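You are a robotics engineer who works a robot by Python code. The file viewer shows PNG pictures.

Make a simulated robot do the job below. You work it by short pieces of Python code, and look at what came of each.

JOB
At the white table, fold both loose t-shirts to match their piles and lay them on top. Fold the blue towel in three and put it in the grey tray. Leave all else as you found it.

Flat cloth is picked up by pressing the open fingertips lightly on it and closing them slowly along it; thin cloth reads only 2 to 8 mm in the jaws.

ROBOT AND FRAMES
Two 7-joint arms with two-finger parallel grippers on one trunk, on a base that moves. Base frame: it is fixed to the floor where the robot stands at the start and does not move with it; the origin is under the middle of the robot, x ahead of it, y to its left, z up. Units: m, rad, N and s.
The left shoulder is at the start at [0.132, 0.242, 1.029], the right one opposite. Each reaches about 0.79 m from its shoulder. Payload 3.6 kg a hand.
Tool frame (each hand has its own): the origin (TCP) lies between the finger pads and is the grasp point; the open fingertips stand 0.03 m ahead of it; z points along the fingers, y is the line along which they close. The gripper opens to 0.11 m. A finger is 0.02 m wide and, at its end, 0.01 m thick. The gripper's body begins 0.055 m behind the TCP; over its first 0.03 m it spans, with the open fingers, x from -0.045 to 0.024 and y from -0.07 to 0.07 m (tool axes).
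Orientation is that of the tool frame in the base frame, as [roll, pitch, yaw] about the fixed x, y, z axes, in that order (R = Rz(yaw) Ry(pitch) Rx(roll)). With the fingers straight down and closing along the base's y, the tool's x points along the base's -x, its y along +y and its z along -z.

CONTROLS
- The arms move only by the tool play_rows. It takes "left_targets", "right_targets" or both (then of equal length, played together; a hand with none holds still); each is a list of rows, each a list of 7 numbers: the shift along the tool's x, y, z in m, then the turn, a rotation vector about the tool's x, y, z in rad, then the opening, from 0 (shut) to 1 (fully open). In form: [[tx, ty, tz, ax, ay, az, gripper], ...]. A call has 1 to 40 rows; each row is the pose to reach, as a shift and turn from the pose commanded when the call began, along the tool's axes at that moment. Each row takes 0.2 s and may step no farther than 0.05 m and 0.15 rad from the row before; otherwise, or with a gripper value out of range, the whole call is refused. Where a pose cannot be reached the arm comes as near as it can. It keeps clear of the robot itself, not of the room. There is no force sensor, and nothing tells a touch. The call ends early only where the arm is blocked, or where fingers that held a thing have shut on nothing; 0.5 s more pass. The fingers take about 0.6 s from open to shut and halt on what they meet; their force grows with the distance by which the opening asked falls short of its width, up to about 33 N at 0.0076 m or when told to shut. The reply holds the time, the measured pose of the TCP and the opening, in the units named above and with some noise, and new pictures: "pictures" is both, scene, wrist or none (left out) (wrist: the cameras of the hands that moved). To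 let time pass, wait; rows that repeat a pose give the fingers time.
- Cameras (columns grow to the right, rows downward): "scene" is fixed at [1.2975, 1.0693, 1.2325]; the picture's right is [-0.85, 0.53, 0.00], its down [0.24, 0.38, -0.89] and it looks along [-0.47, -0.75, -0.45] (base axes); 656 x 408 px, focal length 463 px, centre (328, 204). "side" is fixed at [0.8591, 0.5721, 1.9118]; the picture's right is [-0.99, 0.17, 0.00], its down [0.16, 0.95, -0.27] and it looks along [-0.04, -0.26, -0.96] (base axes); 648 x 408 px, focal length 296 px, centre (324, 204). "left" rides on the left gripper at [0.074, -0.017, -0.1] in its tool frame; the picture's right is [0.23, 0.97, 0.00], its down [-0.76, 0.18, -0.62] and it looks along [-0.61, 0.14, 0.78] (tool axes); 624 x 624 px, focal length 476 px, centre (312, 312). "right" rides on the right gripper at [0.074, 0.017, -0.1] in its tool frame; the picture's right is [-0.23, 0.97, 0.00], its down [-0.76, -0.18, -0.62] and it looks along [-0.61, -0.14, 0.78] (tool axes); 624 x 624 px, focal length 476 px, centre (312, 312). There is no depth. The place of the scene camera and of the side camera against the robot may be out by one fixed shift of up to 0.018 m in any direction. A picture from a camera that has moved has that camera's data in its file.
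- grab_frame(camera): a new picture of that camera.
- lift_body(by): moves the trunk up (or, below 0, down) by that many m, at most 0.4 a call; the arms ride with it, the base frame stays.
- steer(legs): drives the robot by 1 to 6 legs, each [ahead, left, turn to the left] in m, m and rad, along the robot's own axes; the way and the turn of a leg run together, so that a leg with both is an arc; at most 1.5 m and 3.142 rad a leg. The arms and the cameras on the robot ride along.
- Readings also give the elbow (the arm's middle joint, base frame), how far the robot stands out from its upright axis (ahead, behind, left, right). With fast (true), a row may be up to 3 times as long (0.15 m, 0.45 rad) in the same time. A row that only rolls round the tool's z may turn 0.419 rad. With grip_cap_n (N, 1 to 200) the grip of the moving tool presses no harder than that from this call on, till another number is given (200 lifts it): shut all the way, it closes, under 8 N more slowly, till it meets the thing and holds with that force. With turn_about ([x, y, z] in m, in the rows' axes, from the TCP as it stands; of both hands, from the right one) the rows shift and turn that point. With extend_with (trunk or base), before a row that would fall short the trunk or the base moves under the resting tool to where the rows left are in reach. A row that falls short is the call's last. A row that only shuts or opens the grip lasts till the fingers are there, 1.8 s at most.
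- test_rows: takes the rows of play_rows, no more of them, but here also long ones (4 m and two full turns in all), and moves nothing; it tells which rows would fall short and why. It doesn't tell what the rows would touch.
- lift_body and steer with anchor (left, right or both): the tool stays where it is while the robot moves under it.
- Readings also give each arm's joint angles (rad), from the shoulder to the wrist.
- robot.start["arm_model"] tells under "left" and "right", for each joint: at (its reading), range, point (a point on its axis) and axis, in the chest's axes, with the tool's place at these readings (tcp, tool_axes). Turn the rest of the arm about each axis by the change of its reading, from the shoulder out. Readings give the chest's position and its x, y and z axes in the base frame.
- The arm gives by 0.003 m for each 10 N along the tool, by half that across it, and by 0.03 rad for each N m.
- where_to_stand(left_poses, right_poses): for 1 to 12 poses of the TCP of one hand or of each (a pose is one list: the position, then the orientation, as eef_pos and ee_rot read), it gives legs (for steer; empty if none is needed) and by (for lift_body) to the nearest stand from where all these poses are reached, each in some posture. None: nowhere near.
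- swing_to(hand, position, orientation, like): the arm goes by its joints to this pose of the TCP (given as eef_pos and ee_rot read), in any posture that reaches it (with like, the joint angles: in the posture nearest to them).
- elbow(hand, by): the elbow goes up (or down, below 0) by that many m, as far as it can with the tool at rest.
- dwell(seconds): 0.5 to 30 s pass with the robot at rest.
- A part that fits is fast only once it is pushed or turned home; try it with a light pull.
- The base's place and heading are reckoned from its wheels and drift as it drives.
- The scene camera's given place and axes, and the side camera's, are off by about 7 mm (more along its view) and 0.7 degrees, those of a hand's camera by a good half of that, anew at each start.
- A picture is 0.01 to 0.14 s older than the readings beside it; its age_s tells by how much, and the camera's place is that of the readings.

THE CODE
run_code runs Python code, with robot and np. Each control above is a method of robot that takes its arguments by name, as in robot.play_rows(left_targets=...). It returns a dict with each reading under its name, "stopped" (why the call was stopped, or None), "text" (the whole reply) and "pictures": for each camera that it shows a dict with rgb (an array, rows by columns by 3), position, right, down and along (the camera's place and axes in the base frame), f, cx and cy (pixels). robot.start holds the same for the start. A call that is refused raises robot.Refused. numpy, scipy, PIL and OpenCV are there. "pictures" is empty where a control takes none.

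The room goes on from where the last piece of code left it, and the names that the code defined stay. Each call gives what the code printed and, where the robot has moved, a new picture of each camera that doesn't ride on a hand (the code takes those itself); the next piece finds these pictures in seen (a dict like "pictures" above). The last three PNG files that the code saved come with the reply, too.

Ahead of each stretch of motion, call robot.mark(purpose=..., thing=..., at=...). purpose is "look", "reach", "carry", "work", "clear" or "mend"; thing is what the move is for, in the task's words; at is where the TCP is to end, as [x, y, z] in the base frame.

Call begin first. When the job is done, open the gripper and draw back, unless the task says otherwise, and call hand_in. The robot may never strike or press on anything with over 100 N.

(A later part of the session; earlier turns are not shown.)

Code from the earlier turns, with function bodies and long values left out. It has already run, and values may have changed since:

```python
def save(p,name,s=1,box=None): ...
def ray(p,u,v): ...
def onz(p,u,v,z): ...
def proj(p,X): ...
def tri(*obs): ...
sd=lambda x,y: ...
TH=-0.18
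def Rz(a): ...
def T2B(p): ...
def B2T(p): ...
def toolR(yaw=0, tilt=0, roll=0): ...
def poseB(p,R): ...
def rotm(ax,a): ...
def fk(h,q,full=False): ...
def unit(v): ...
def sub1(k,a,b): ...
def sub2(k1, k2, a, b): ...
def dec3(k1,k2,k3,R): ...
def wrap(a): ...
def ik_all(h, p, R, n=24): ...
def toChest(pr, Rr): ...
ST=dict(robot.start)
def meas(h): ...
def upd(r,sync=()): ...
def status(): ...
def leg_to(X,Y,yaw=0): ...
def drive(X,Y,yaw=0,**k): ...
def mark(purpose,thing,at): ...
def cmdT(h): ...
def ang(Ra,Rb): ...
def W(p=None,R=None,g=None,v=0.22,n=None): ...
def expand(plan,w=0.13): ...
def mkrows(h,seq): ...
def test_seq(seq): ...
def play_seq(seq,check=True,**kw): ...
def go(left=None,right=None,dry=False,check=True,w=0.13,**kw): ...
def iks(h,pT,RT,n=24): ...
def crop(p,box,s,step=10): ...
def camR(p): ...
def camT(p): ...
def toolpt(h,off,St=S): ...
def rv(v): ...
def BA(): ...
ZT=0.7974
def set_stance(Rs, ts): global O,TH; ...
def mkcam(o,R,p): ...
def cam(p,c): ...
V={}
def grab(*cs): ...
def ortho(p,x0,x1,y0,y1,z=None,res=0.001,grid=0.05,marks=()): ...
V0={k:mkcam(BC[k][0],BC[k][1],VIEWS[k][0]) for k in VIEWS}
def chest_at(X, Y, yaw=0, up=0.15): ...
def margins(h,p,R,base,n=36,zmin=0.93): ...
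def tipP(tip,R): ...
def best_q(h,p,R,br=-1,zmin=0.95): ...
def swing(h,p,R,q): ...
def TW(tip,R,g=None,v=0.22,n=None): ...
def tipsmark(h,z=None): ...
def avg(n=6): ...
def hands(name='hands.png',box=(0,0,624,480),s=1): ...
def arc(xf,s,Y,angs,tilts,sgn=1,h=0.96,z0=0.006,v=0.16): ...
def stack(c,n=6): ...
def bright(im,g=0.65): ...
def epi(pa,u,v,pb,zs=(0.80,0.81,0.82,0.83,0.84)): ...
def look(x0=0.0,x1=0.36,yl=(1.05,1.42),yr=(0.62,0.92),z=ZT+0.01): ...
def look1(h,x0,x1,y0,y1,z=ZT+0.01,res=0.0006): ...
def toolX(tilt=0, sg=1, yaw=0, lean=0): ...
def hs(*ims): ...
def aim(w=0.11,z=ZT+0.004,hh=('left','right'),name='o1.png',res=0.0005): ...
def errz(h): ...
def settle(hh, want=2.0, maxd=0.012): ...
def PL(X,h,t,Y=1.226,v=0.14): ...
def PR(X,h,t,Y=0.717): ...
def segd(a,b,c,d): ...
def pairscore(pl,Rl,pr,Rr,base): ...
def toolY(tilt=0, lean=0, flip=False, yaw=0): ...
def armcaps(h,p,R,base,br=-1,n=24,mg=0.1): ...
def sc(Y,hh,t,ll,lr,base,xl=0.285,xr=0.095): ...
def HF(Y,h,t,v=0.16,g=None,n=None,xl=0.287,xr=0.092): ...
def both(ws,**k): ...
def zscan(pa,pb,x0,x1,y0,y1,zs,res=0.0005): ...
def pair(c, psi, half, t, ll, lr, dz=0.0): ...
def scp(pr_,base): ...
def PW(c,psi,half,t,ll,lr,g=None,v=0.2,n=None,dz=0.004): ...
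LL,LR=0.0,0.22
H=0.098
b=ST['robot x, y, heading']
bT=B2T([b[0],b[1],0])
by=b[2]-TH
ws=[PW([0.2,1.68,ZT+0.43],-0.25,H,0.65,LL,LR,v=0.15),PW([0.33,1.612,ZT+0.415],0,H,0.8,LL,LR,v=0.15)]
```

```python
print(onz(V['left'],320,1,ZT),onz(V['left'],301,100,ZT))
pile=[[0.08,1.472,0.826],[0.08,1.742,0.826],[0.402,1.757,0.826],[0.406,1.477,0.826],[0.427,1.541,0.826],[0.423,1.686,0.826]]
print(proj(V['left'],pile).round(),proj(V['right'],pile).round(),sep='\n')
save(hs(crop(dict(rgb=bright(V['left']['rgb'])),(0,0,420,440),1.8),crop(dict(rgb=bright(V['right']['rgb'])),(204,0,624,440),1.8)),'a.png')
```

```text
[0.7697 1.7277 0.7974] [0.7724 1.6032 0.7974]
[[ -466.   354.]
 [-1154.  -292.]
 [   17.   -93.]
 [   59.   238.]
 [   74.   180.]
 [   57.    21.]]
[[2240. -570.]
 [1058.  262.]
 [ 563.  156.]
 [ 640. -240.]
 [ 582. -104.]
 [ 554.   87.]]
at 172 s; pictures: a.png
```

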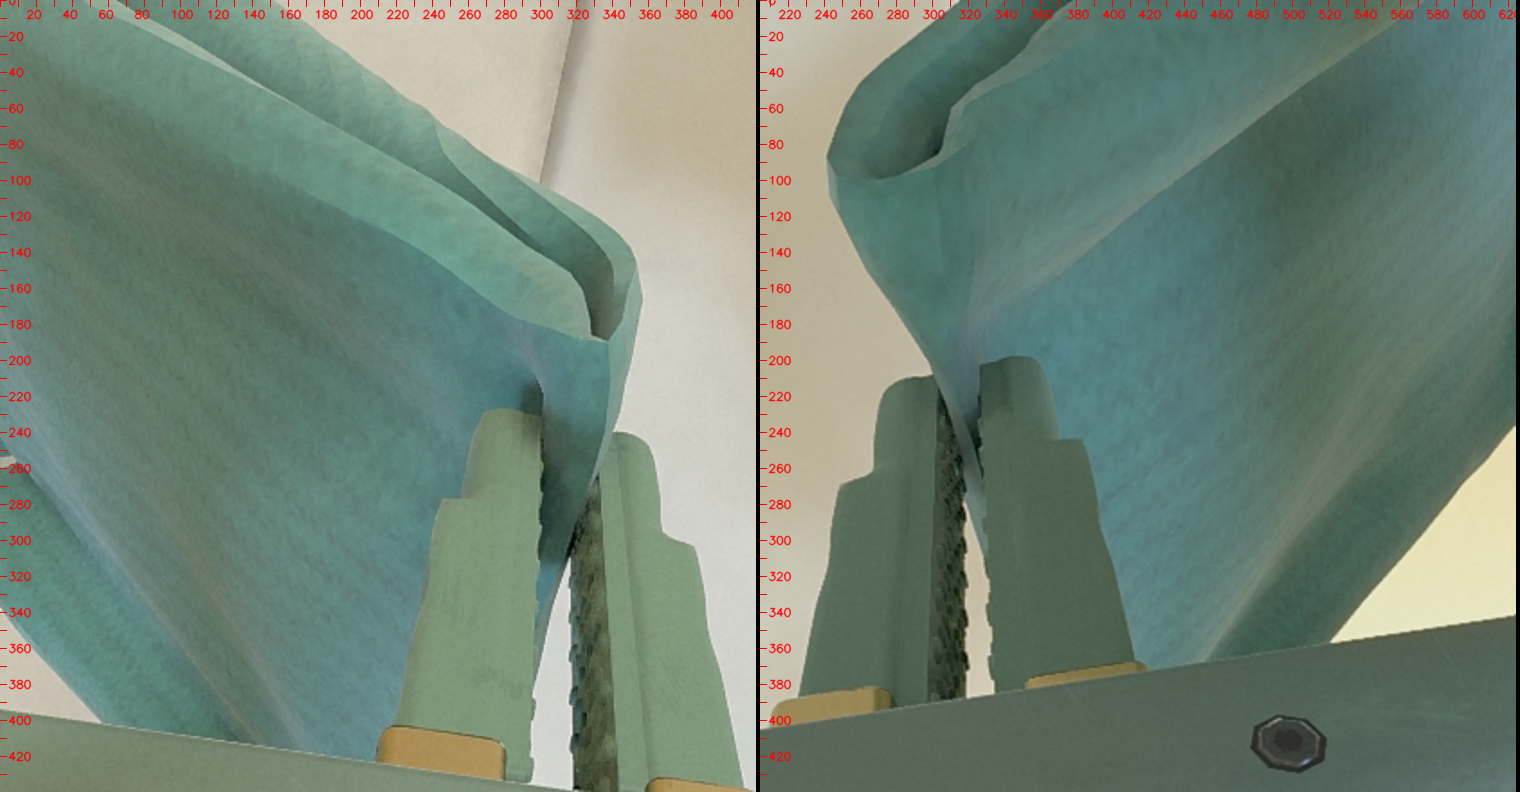

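```python
H=0.095
ws=[PW([0.418,1.613,1.185],0,H,0.85,LL,LR,v=0.12),PW([0.395,1.613,1.15],0,H,0.85,LL,LR,v=0.1),PW([0.21,1.613,0.972],0,H,0.85,LL,LR,v=0.14)]
mark('carry','green t-shirt',PW([0.095,1.613,0.86],0,H,0.85,LL,LR)[0]['p'])
both(ws);status();hands()
save(hs(bright(ortho(V['left'],0.15,0.55,1.4,1.83,z=0.835,res=0.0007)),bright(ortho(V['right'],0.15,0.55,1.4,1.83,z=0.835,res=0.0007))),'o1.png')
```

```text
left T [0.1877 1.7086 0.9958] err [0.4 0.5 0. ] z [ 0.75 -0.   -0.66] y [0.66 0.   0.75] gap 0.0079 q [ 1.52  0.51 -1.54  1.96  1.08 -1.75  0.43]
right T [0.1886 1.5113 0.9909] err [ 0.6 -0.3 -0.4] z [ 0.73  0.22 -0.64] y [-0.66  0.   -0.75] gap 0.0053 q [ 0.88  0.51 -0.8   2.07  0.92 -1.75 -0.11]
base T [-0.3688  1.6058] 0.033 chest [-0.3159  1.6102  1.1841] pitch 0.151 t 175.9
at 176 s; pictures: scene, side, hands.png, o1.png
```

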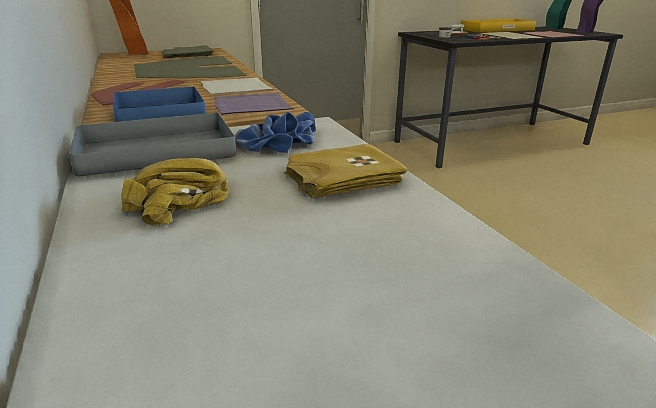

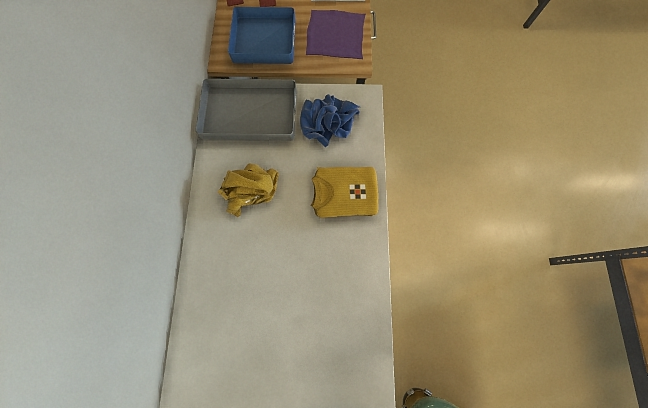

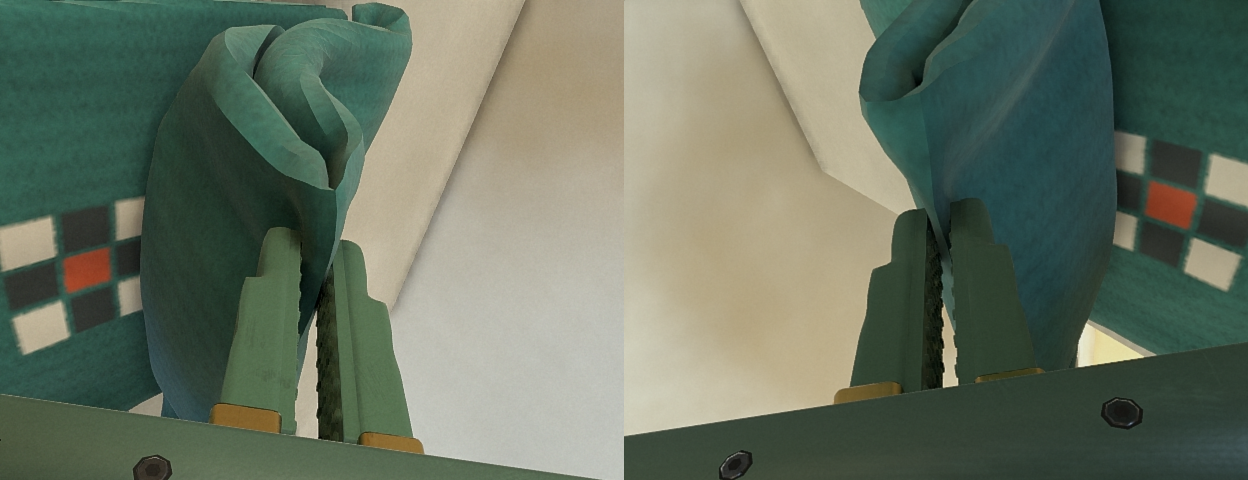

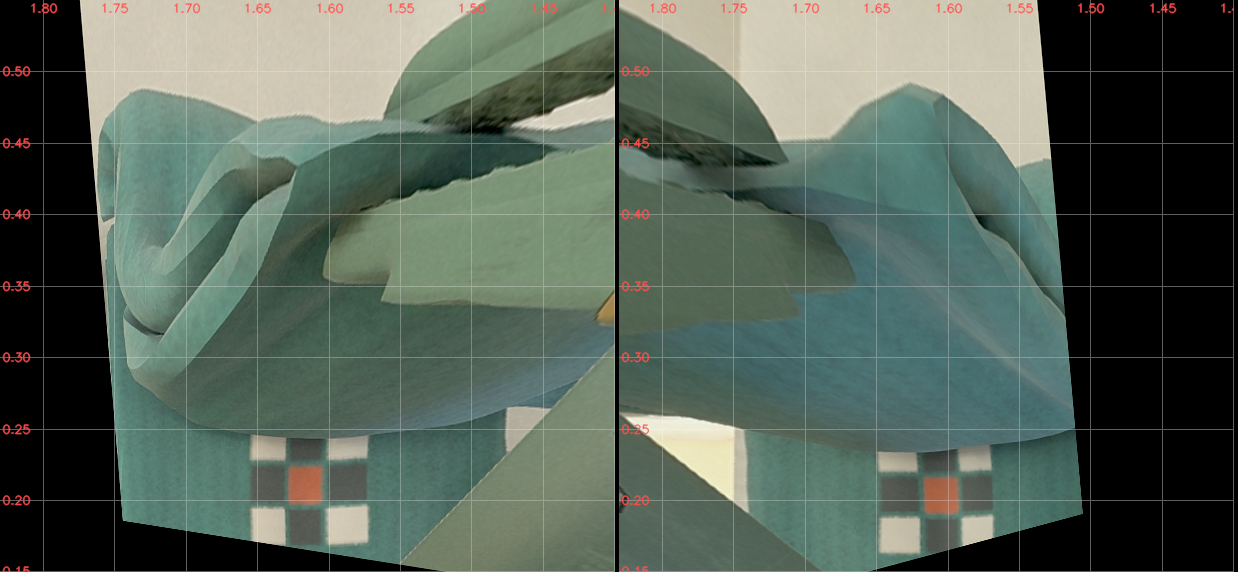

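```python
ws=[PW([0.14,1.612,0.91],0,H,0.85,LL,LR,v=0.12),PW([0.10,1.612,0.875],0,H,0.85,LL,LR,v=0.1)]
both(ws);status();hands()
save(hs(bright(ortho(V['left'],0.0,0.55,1.4,1.83,z=0.85,res=0.0007)),bright(ortho(V['right'],0.0,0.55,1.4,1.83,z=0.85,res=0.0007))),'o1.png')
```

```text
left T [0.078  1.7079 0.8994] err [0.7 0.8 0.6] z [ 0.75 -0.   -0.66] y [0.66 0.   0.75] gap 0.0079 q [ 1.27  0.54 -1.71  2.21  0.84 -1.97  0.76]
right T [0.0793 1.5107 0.8941] err [ 1.3 -0.  -0.2] z [ 0.73  0.22 -0.64] y [-0.66  0.   -0.75] gap 0.0052 q [ 0.52  0.62 -0.95  2.3   0.51 -1.64  0.01]
base T [-0.3688  1.6058] 0.033 chest [-0.3166  1.6101  1.1856] pitch 0.15 t 178.7
at 179 s; pictures: scene, side, hands.png, o1.png
```

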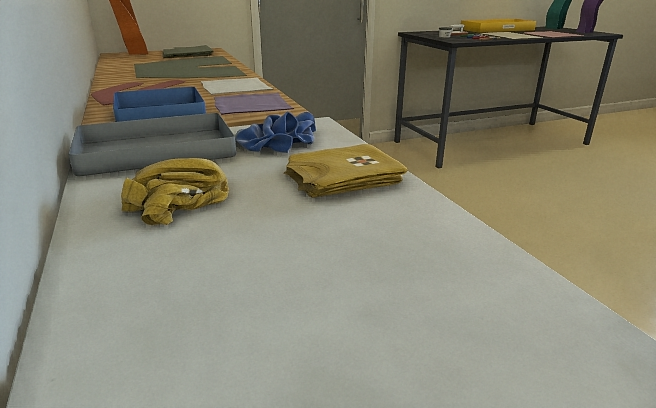

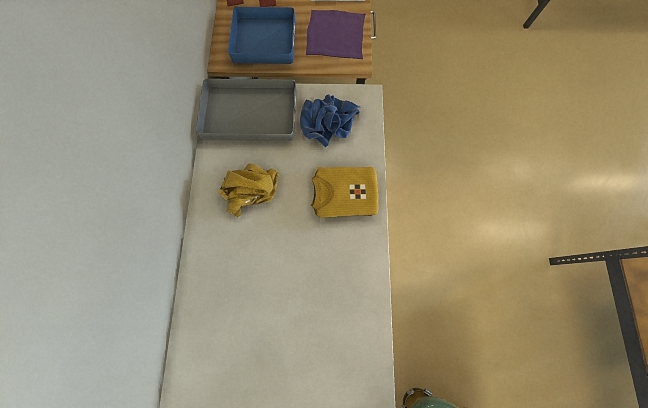

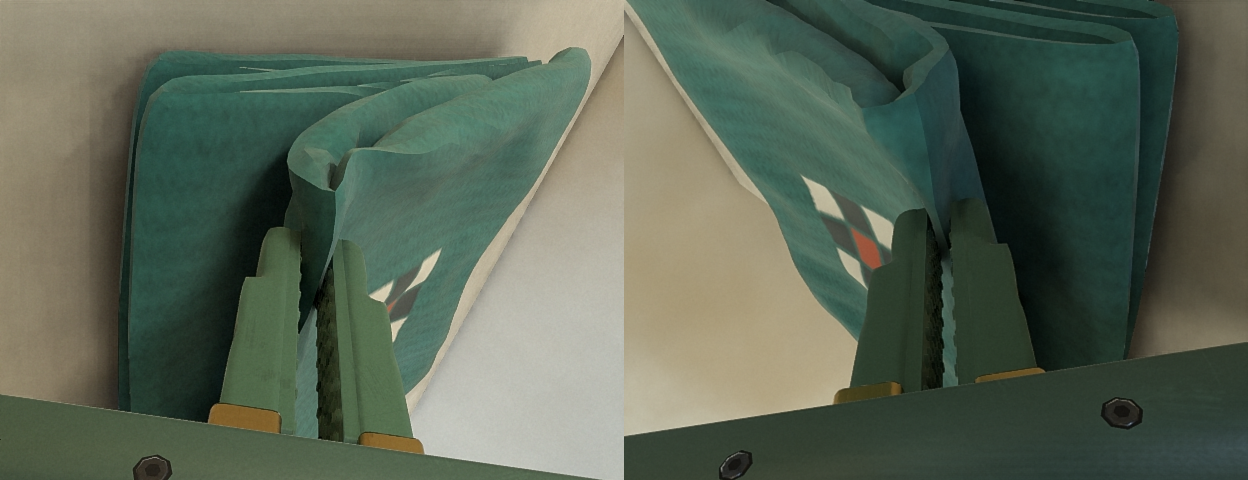

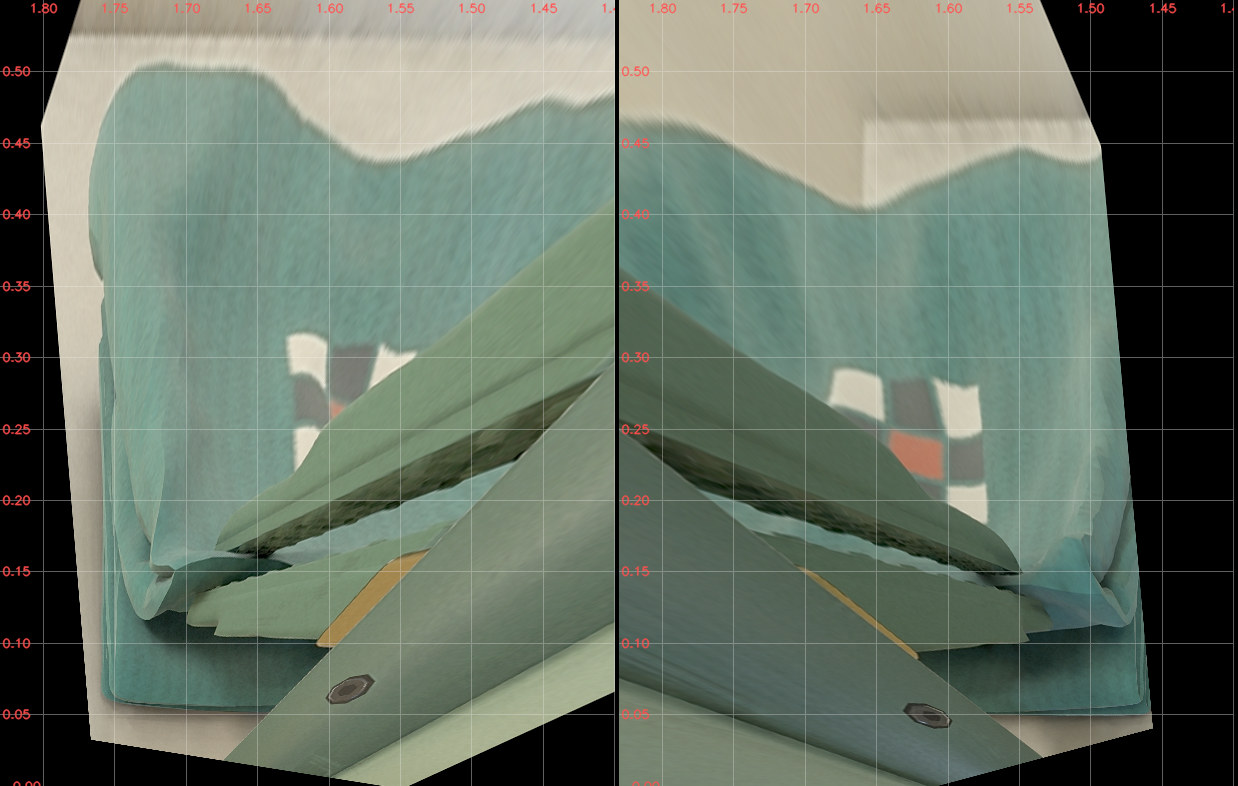

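```python
print(tri((V['left'],391,305),(V['right'],242,248)))
mark('carry','green t-shirt',PW([0.082,1.612,0.853],0,H,0.85,LL,LR)[0]['p'])
both([PW([0.082,1.612,0.853],0,H,0.85,LL,LR,v=0.06)]);status()
ws=[PW([0.08,1.612,0.856],0,H,0.85,LL,LR,0.3,n=2),PW([0.045,1.612,0.857],0,H,0.75,LL,LR,0.3,v=0.08),PW([0.035,1.612,0.92],0,H+0.02,0.5,LL,LR,0.5),PW([0.12,1.612,1.05],0,H+0.07,0.25,0.0,0.0,0.8)]
mark('clear','green t-shirt',ws[-1][0]['p'])
both(ws);status();hands()
save(hs(bright(ortho(V['left'],0.0,0.55,1.4,1.83,z=0.855,res=0.0007)),bright(ortho(V['right'],0.0,0.55,1.4,1.83,z=0.855,res=0.0007))),'o1.png')
```

```text
(array([0.2329, 1.6169, 0.8555]), [0.0055, 0.0055])
left T [0.0597 1.7078 0.8772] err [0.4 0.7 0.4] z [ 0.75 -0.   -0.66] y [ 0.66 -0.    0.75] gap 0.0082 q [ 1.21  0.53 -1.75  2.22  0.76 -1.99  0.8 ]
right T [0.0611 1.5104 0.8726] err [ 1.1 -0.2  0.3] z [ 0.74  0.22 -0.64] y [-0.66  0.   -0.75] gap 0.0053 q [ 0.46  0.64 -0.99  2.3   0.4  -1.58  0.03]
base T [-0.3688  1.6058] 0.033 chest [-0.3165  1.6101  1.1856] pitch 0.15 t 179.8
left T [0.1132 1.7777 1.0821] err [ 0.7  0.6 -1. ] z [ 0.25 -0.   -0.97] y [ 0.97 -0.01  0.25] gap 0.0882 q [ 1.72  0.66 -1.29  1.94  2.19 -2.17  0.38]
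right T [0.1134 1.4475 1.0789] err [ 0.9  0.4 -0.2] z [ 0.25  0.   -0.97] y [-0.97 -0.   -0.25] gap 0.0884 q [ 1.51  0.68 -1.03  2.01  2.31 -2.5   0.64]
base T [-0.3688  1.6058] 0.033 chest [-0.3162  1.6101  1.1845] pitch 0.151 t 183.4
at 183 s; pictures: scene, side, hands.png, o1.png
```

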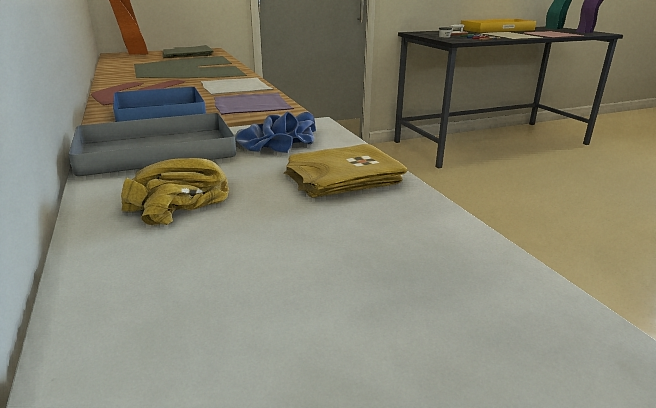

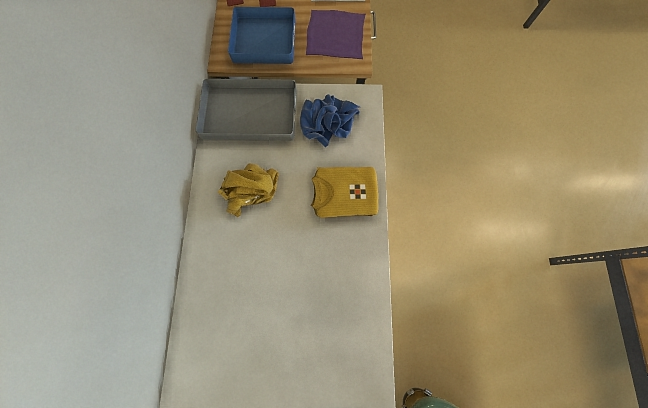

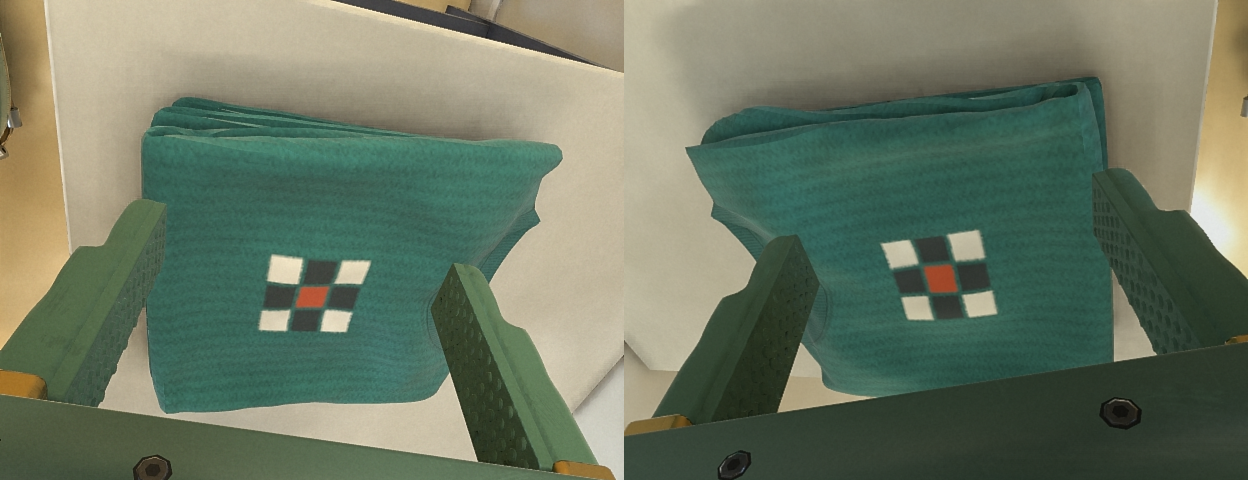

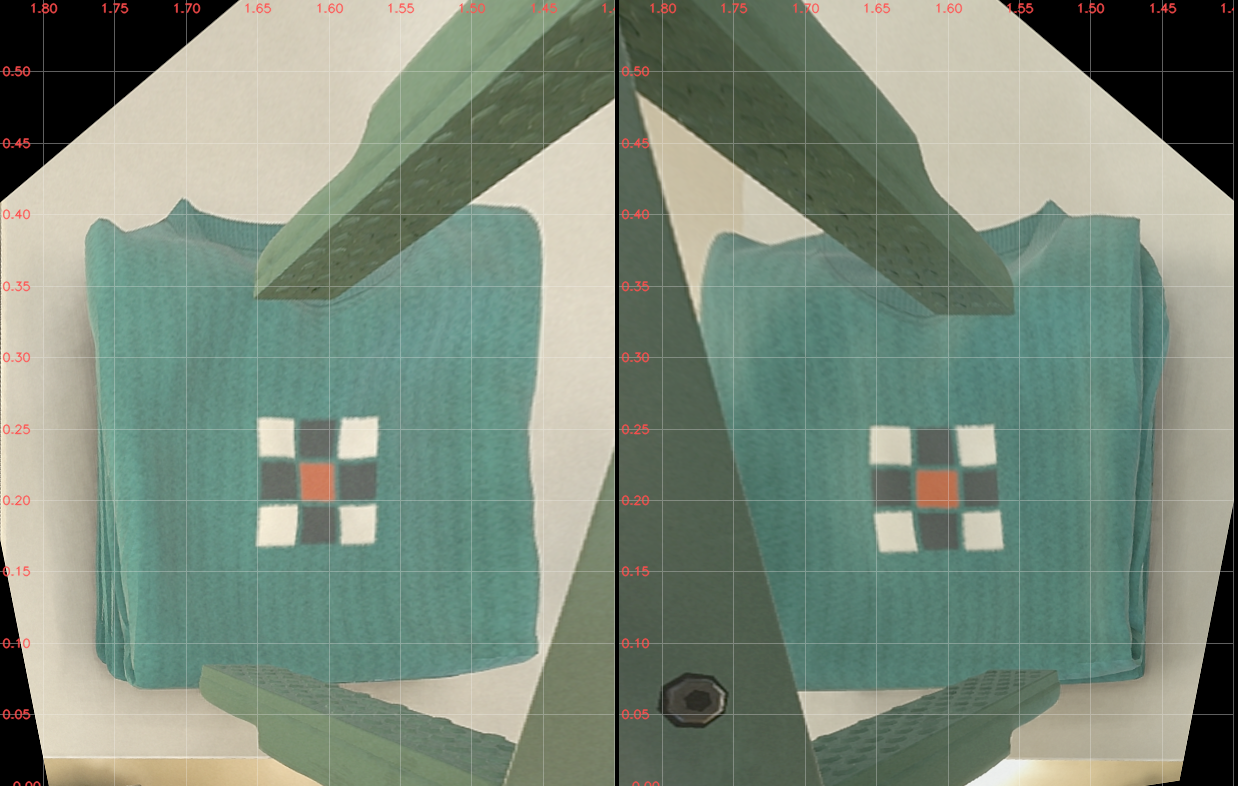

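```python
GREEN=dict(V)
print(tri((V['left'],312,296),(V['right'],940-624,278)))
mark('reach','yellow t-shirt',[0.33,0.48,1.06])
drive(-0.235,0.72,0.12);status()
```

```text
(array([0.2113, 1.6083, 0.8528]), [0.0018, 0.0018])
left T [0.2334 0.9393 1.0824] err [0. 0. 0.] z [ 0.25  0.02 -0.97] y [0.97 0.07 0.25] gap 0.0882 q [ 1.72  0.66 -1.29  1.94  2.19 -2.17  0.38]
right T [0.2589 0.6099 1.0784] err [0. 0. 0.] z [ 0.25  0.02 -0.97] y [-0.97 -0.08 -0.25] gap 0.0884 q [ 1.51  0.68 -1.03  2.01  2.31 -2.5   0.63]
base T [-0.2333  0.7331] 0.115 chest [-0.1821  0.7394  1.1842] pitch 0.15 t 188.5
at 188 s; pictures: scene, side
```

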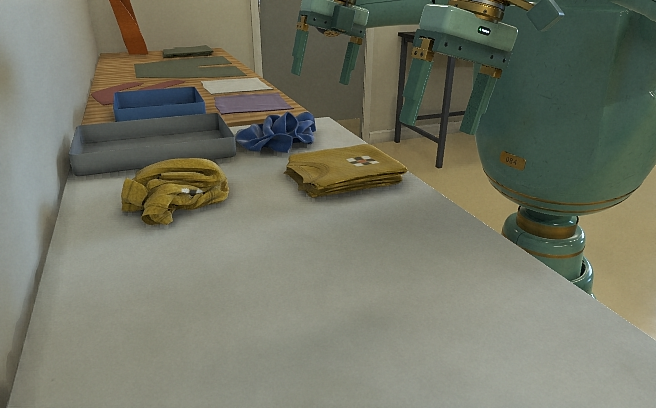

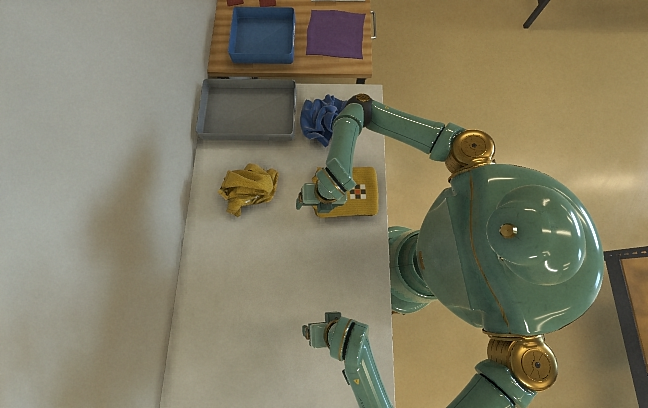

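```python
L=[TW([0.40,0.71,ZT+0.14],toolR(-1.15,0.35),1.0)]
Rr=[TW([0.49,0.49,ZT+0.2],toolR(0,0.62)@Rz(np.pi),1.0)]
mark('look','yellow t-shirt',Rr[0]['p'])
go(left=L,right=Rr,w=0.145);status()
stack('left',3);stack('right',3)
save(bright(V['right']['rgb'],0.8),'r.png',2.2,(0,0,624,450))
save(bright(V['left']['rgb'],0.8),'l.png',2.2,(0,0,624,450))
```

```text
left T [0.396  0.7189 0.9656] err [ 0.1 -0.5  0. ] z [ 0.14 -0.31 -0.94] y [ 0.91  0.41 -0.  ] gap 0.11 q [ 1.54 -0.25 -1.13  0.5   1.73 -1.61 -0.11]
right T [0.4726 0.4894 1.0216] err [-0.1 -0.5 -0.2] z [ 0.58  0.   -0.81] y [ 0. -1. -0.] gap 0.11 q [ 1.18  0.59 -0.63  1.4   1.22 -1.8  -2.09]
base T [-0.2334  0.7334] 0.115 chest [-0.1815  0.7391  1.1838] pitch 0.151 t 191.3
noise 7.58
noise 2.47
at 191 s; pictures: scene, side, r.png, l.png
```

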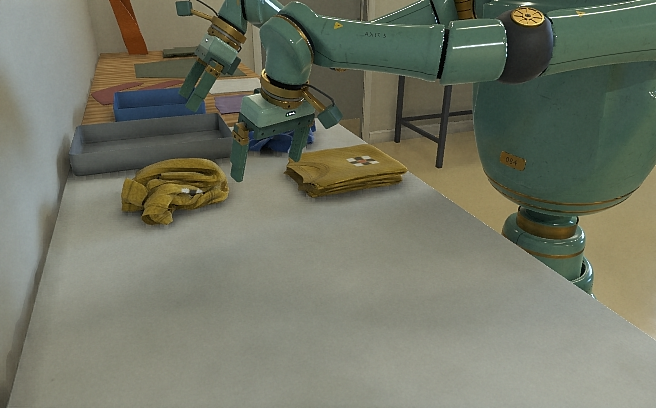

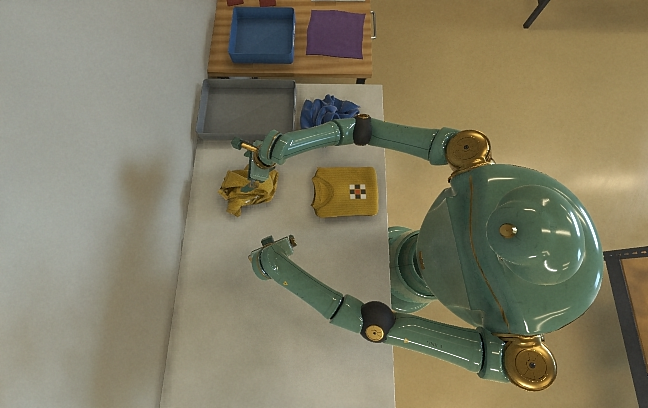

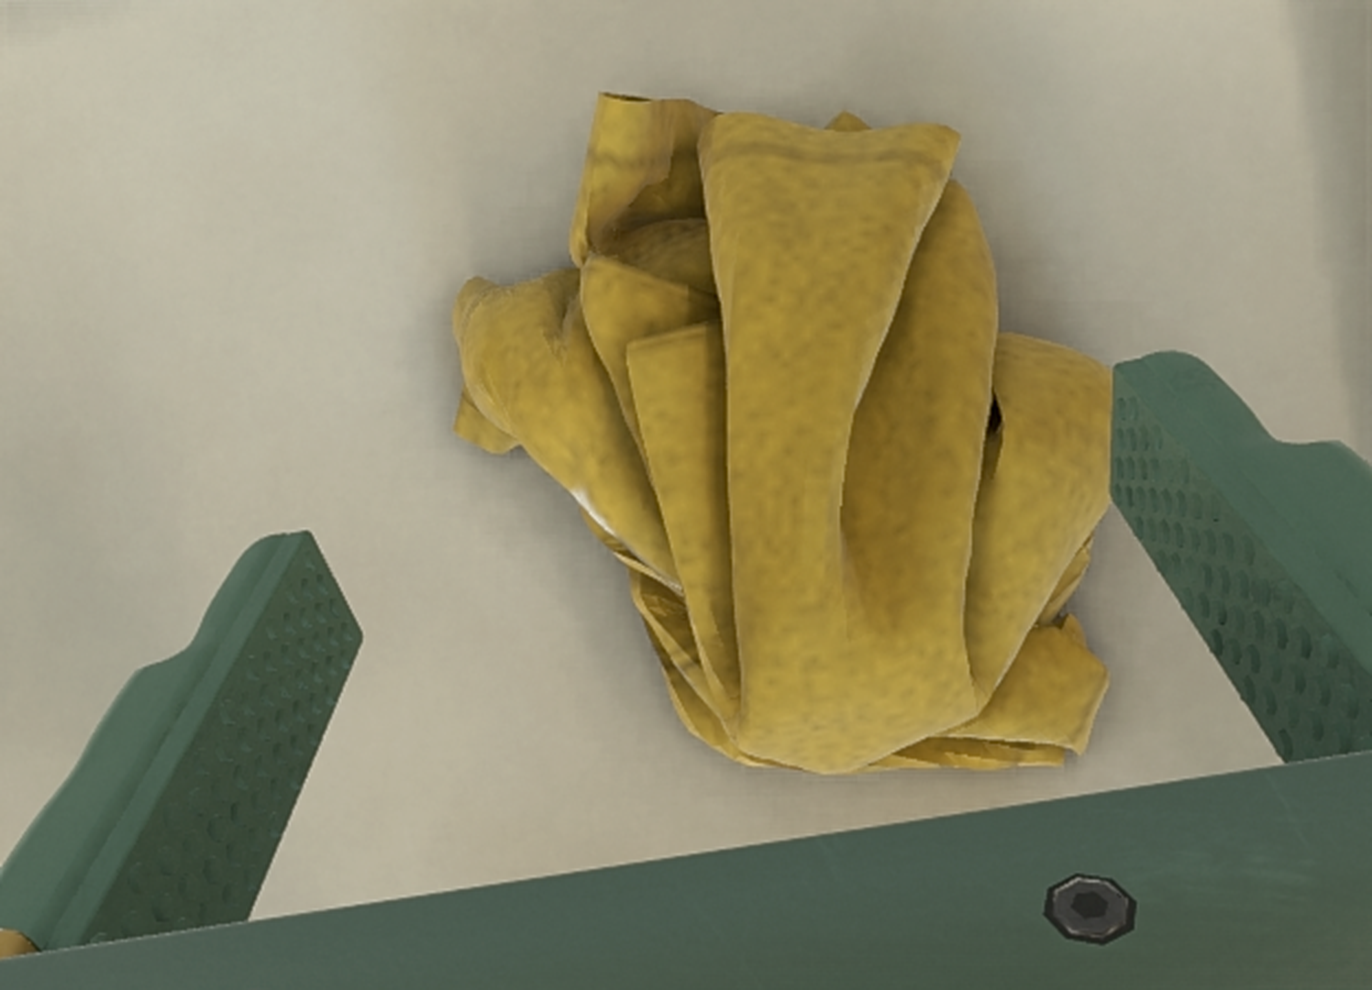

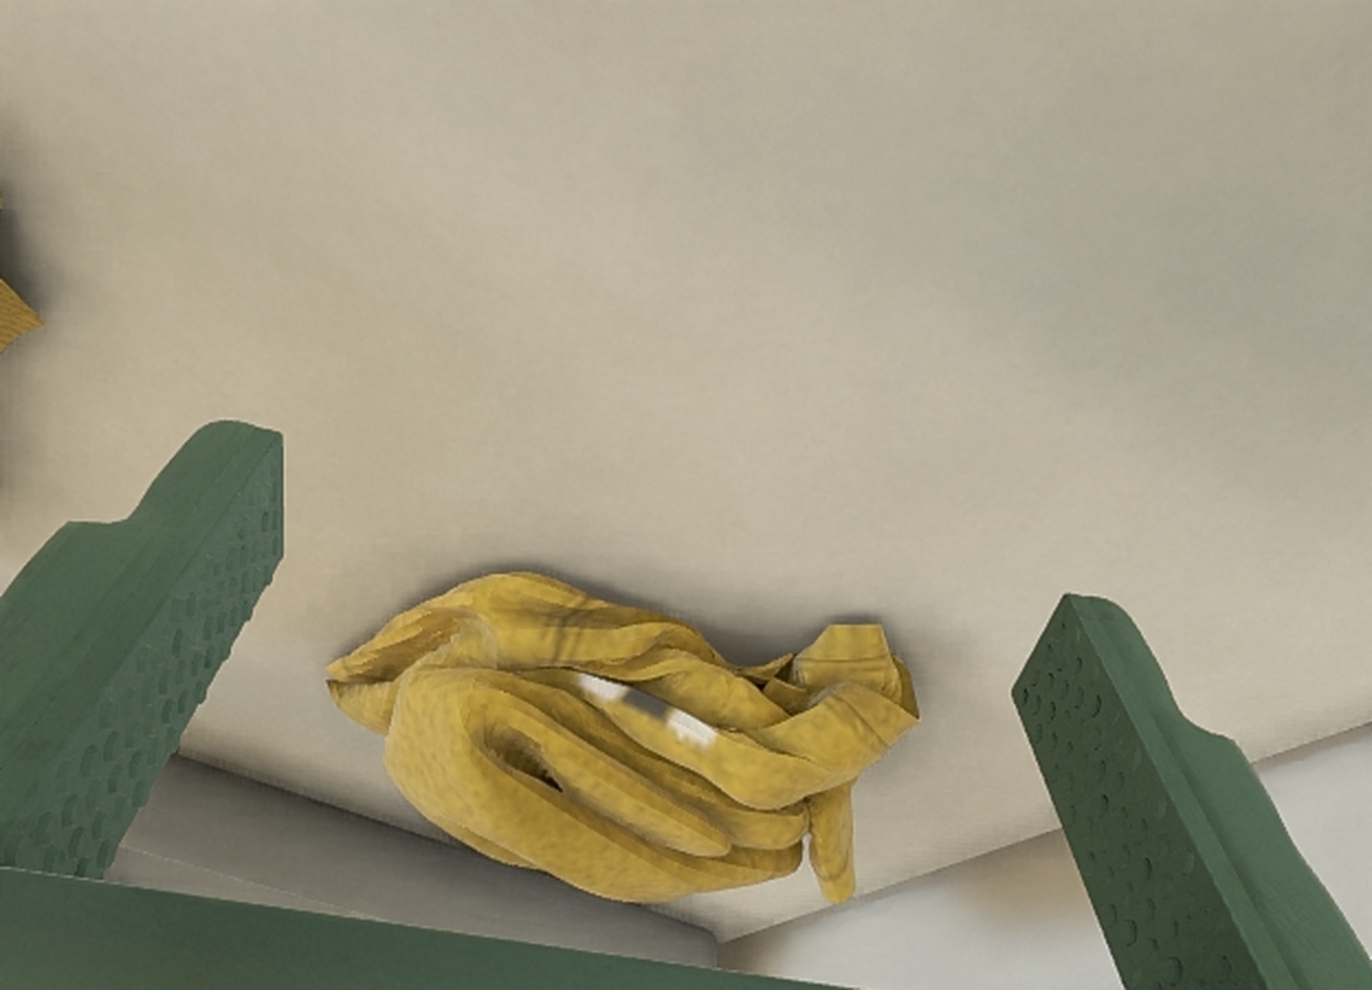

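```python
print(tri((V['right'],322,55),(V['left'],364,388)))
print('vertical piece top',tri((V['right'],273,43),(V['left'],382,409)))
for e in epi(V['right'],435,61,V['left'],(0.82,0.83,0.84,0.85,0.86)): print(e)
for e in epi(V['right'],435,61,V0['scene'],(0.82,0.83,0.84,0.85,0.86)): print(e[2])
for e in epi(V['right'],435,61,V0['side'],(0.82,0.83,0.84,0.85,0.86)): print(e[2])
save(hs(bright(ortho(V['right'],0.38,0.7,0.32,0.64,z=0.845,res=0.0005),0.8),crop(dict(rgb=bright(V0['scene']['rgb'],0.8)),(112,150,238,232),7)),'o1.png')
save(crop(dict(rgb=bright(V0['side']['rgb'],0.8)),(212,156,286,222),10),'a.png')
```

```text
(array([0.6177, 0.4856, 0.8432]), [0.0024, 0.0024])
vertical piece top (array([0.6177, 0.5108, 0.8711]), [0.0023, 0.0023])
(0.82, [0.605, 0.414], [310.0, 382.1])
(0.83, [0.601, 0.416], [307.3, 389.1])
(0.84, [0.597, 0.418], [304.4, 396.3])
(0.85, [0.593, 0.42], [301.5, 403.7])
(0.86, [0.589, 0.422], [298.4, 411.4])
[140.5, 184.8]
[141.8, 180.5]
[143.0, 176.2]
[144.3, 171.8]
[145.6, 167.4]
[231.0, 173.2]
[231.2, 172.7]
[231.4, 172.2]
[231.6, 171.7]
[231.9, 171.2]
at 191 s; pictures: o1.png, a.png
```

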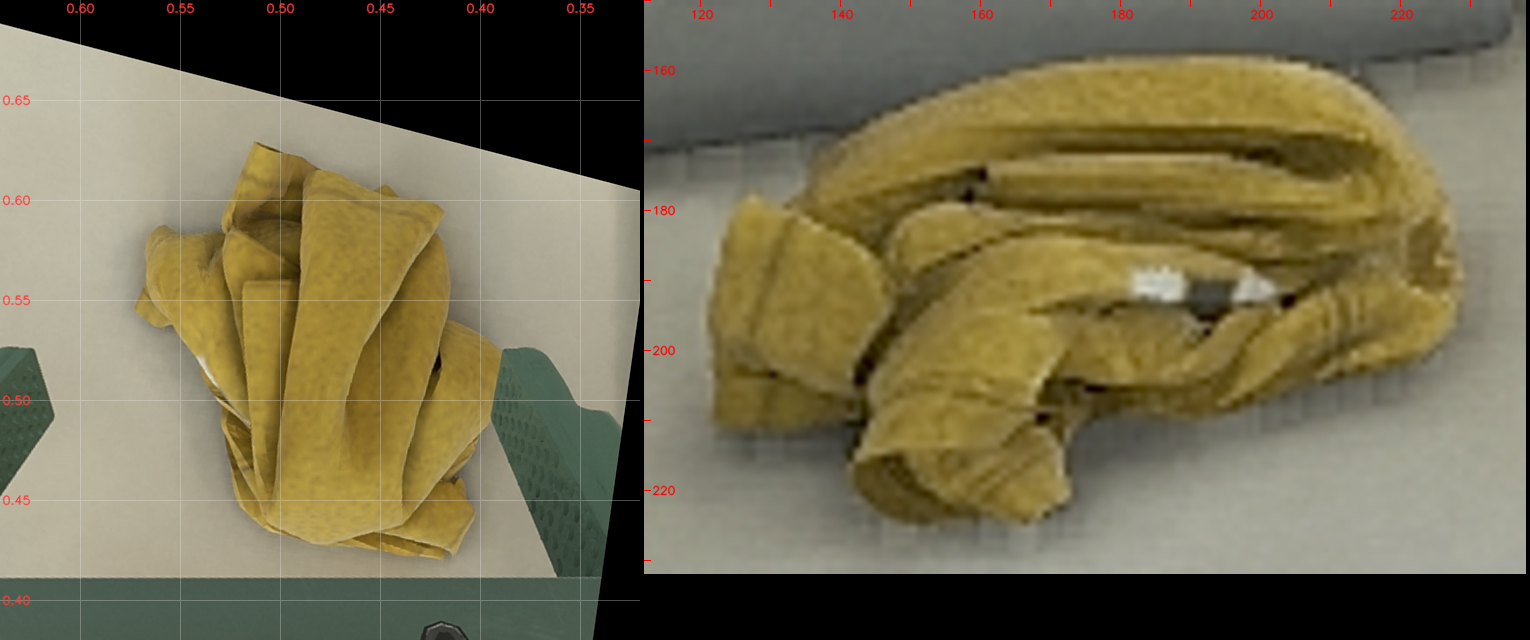

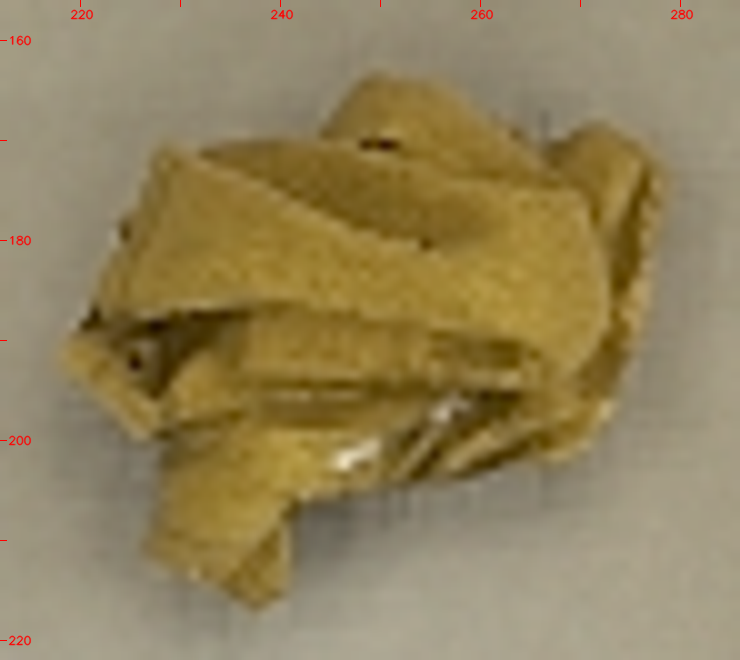

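```python
mark('reach','yellow t-shirt',[0.58,0.51,0.96])
go(left=[TW([0.33,0.86,ZT+0.22],toolR(-1.2,0.3))],w=0.145)
drive(-0.23,0.70,0.55,anchor='right');status()
Rg=toolR(-0.3,0.6)@Rz(np.pi)
go(right=[TW([0.58,0.515,ZT+0.135],Rg,0.6)],w=0.145);status()
stack('right',2)
save(bright(V['right']['rgb'],0.8),'r.png',2.2,(0,0,624,450))
```

```text
left T [0.2207 1.0601 1.0466] err [0. 0. 0.] z [ 0.22 -0.21 -0.95] y [0.69 0.72 0.  ] gap 0.11 q [ 1.53  0.36 -1.1   1.37  2.08 -2.01  0.3 ]
right T [0.4729 0.4911 1.0216] err [0. 0. 0.] z [ 0.58  0.   -0.81] y [ 0. -1. -0.] gap 0.11 q [ 0.52  1.45 -0.29  1.86  1.44 -1.52 -1.78]
base T [-0.2318  0.7016] 0.548 chest [-0.186   0.7282  1.184 ] pitch 0.151 t 197.5
left T [0.2207 1.0598 1.0468] err [ 0.  -0.3  0.2] z [ 0.22 -0.21 -0.95] y [0.69 0.72 0.  ] gap 0.11 q [ 1.53  0.36 -1.1   1.37  2.08 -2.01  0.3 ]
right T [0.5636 0.5193 0.9574] err [-0.4 -0.7  0.2] z [ 0.54 -0.17 -0.83] y [-0.3  -0.95 -0.  ] gap 0.0659 q [ 0.92  0.93 -0.47  1.32  1.09 -1.74 -1.72]
base T [-0.2318  0.7016] 0.548 chest [-0.1861  0.728   1.1841] pitch 0.151 t 198.8
noise 4.23
at 199 s; pictures: scene, side, r.png
```

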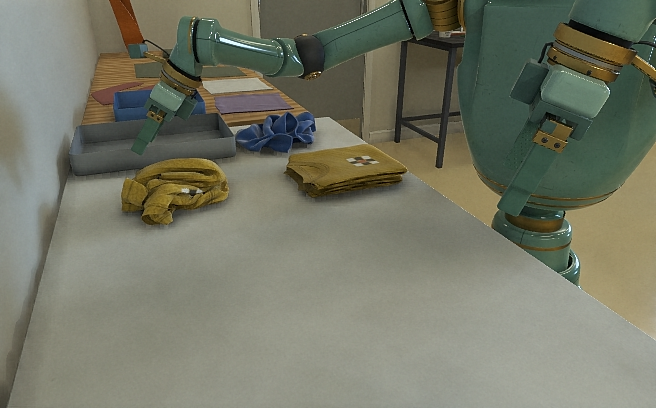

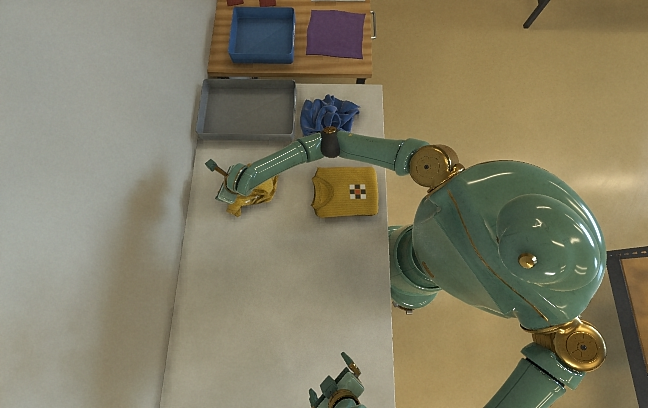

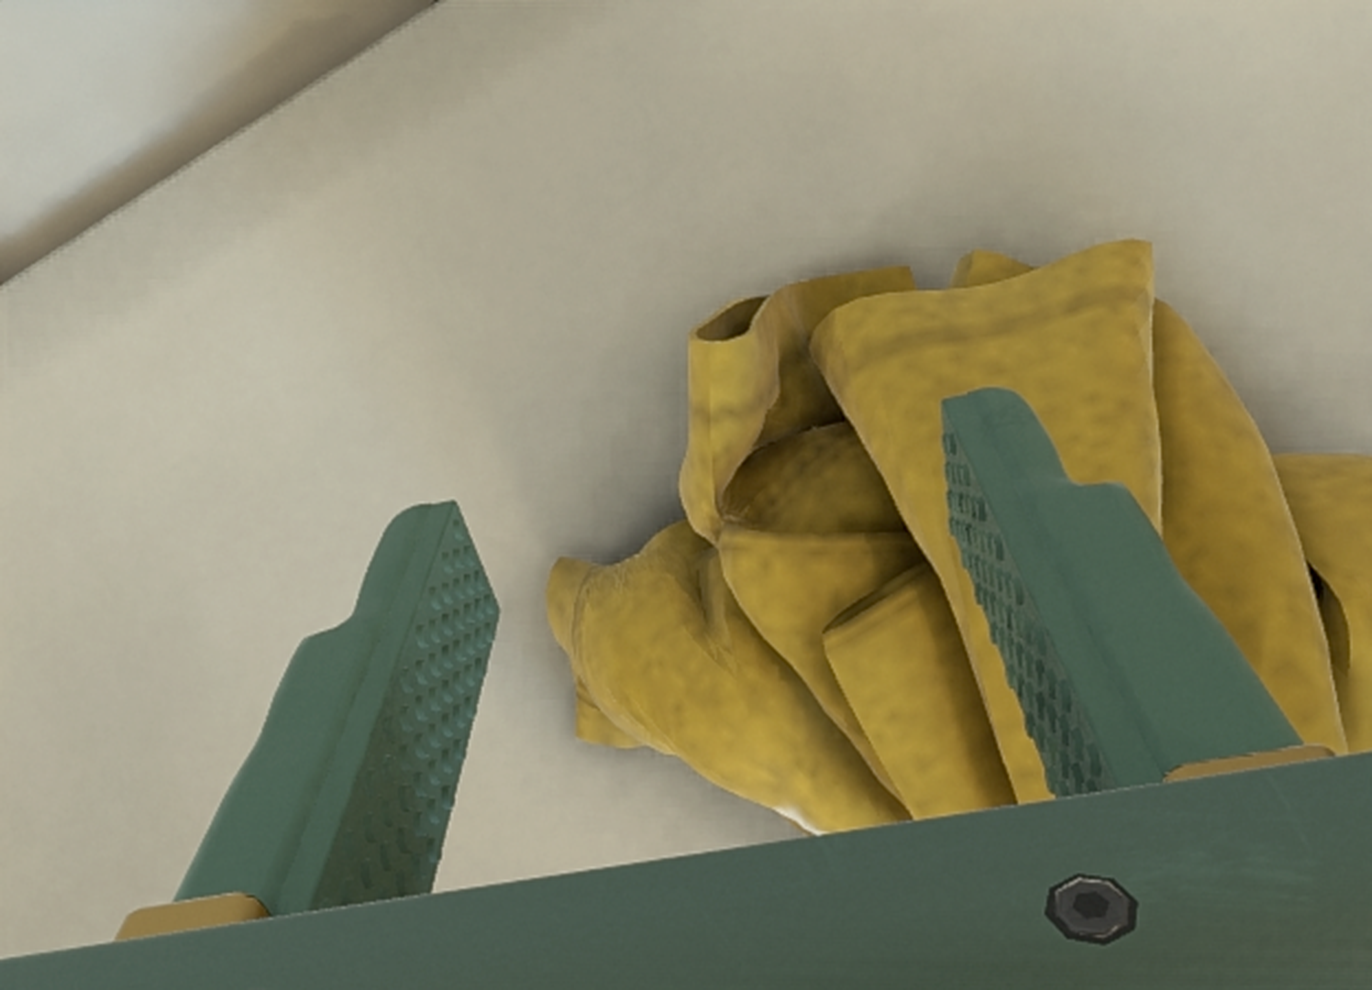

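```python
print(onz(V['right'],322,152,0.871),onz(V['right'],322,200,0.862),onz(V['right'],325,244,0.845))
c=onz(V['right'],322,152,0.871)
tgt=np.array([c[0]-0.008,c[1]+0.004,0.848])
mark('reach','yellow t-shirt',tipP(tgt,Rg))
go(right=[TW(tgt-0.04*Rg[:,2],Rg,0.32,v=0.12),TW(tgt,Rg,v=0.08)]);status()
grab('right');a=bright(V['right']['rgb'][:470],0.8)
go(right=[TW(tgt+[0,0,0.001],Rg,0,n=4),TW(tgt+[0,0,0.002],Rg,0)]);status()
grab('right');save(hs(a,bright(V['right']['rgb'][:470],0.8)),'hands.png')
```

```text
[0.6178 0.5023 0.871 ] [0.6013 0.5121 0.862 ] [0.5847 0.5213 0.845 ]
left T [0.2209 1.0598 1.0466] err [ 0.2 -0.3  0. ] z [ 0.21 -0.2  -0.96] y [0.69 0.72 0.  ] gap 0.11 q [ 1.53  0.36 -1.1   1.37  2.08 -2.01  0.3 ]
right T [0.5941 0.5112 0.8732] err [ 0.5 -0.2  0.4] z [ 0.54 -0.17 -0.82] y [-0.29 -0.96  0.  ] gap 0.035 q [ 0.94  0.82 -0.55  1.    0.9  -1.38 -1.92]
base T [-0.2318  0.7016] 0.548 chest [-0.1858  0.7281  1.184 ] pitch 0.151 t 201.1
left T [0.221  1.0598 1.0466] err [ 0.3 -0.3  0. ] z [ 0.21 -0.2  -0.96] y [0.69 0.72 0.  ] gap 0.11 q [ 1.53  0.36 -1.1   1.37  2.08 -2.01  0.3 ]
right T [0.5943 0.5113 0.8746] err [ 0.7 -0.1 -0.2] z [ 0.54 -0.17 -0.83] y [-0.29 -0.96  0.  ] gap 0.0025 q [ 0.94  0.82 -0.55  1.    0.9  -1.38 -1.92]
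base T [-0.2318  0.7016] 0.548 chest [-0.1858  0.7281  1.184 ] pitch 0.151 t 207.4
at 207 s; pictures: scene, side, hands.png
```

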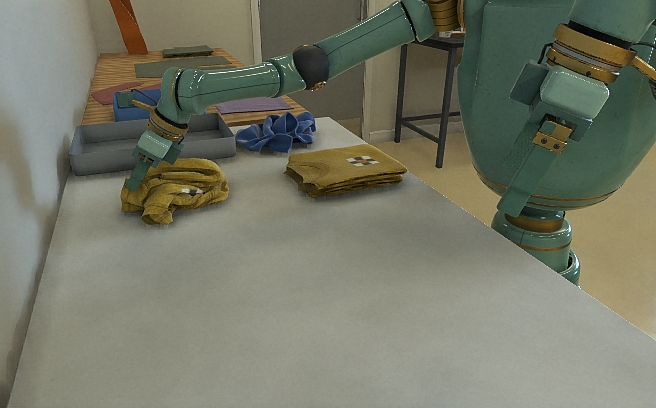

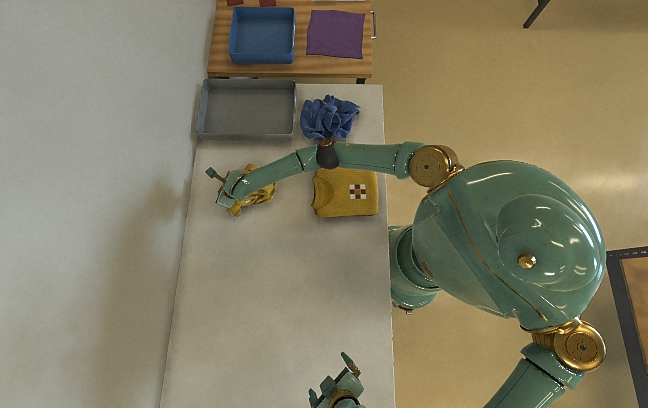

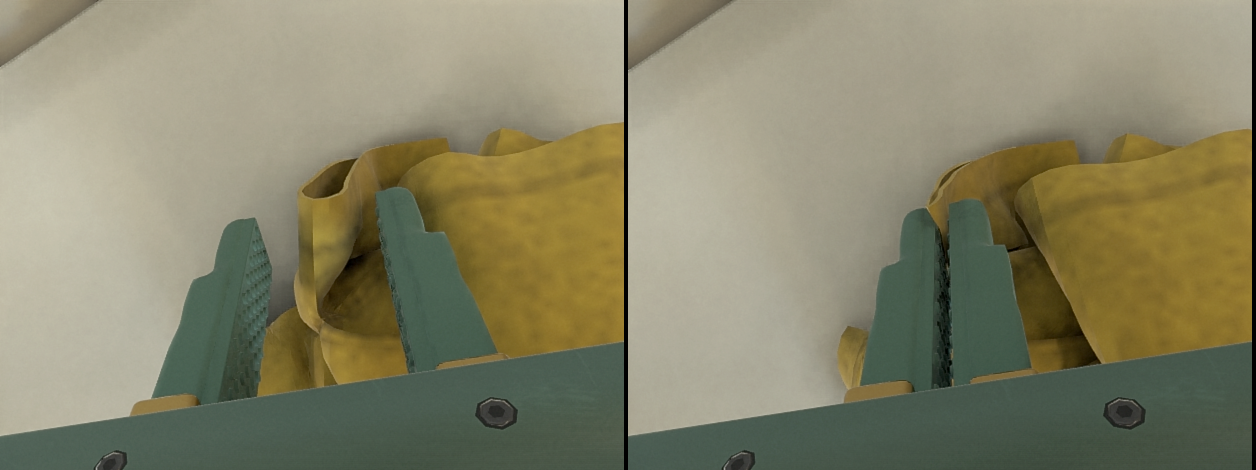

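```python
F=Rz(np.pi)
Rr=[TW([0.59,0.53,0.95],toolR(-0.2,0.62)@F,v=0.15),TW([0.53,0.62,1.18],toolR(0.1,0.85)@F,v=0.2),TW([0.43,0.80,1.42],toolR(0.45,1.1)@F,v=0.2)]
mark('work','yellow t-shirt',Rr[-1]['p'])
go(right=Rr);status();hands()
stack('scene',3);save(crop(dict(rgb=bright(V['scene']['rgb'],0.8)),(180,0,400,280),3.6),'a.png')
```

```text
left T [0.2209 1.0599 1.0466] err [ 0.2 -0.2  0. ] z [ 0.21 -0.2  -0.96] y [0.69 0.72 0.  ] gap 0.11 q [ 1.53  0.36 -1.1   1.37  2.08 -2.01  0.3 ]
right T [0.4066 0.7882 1.4347] err [ 0.6 -0.3  1.1] z [ 0.8   0.38 -0.46] y [ 0.43 -0.9   0.  ] gap 0.0025 q [ 1.94  0.44 -0.61  1.45  1.54 -2.4  -1.71]
base T [-0.2318  0.7016] 0.548 chest [-0.186   0.728   1.1843] pitch 0.151 t 211.6
noise 5.16
at 215 s; pictures: scene, side, hands.png, a.png
```

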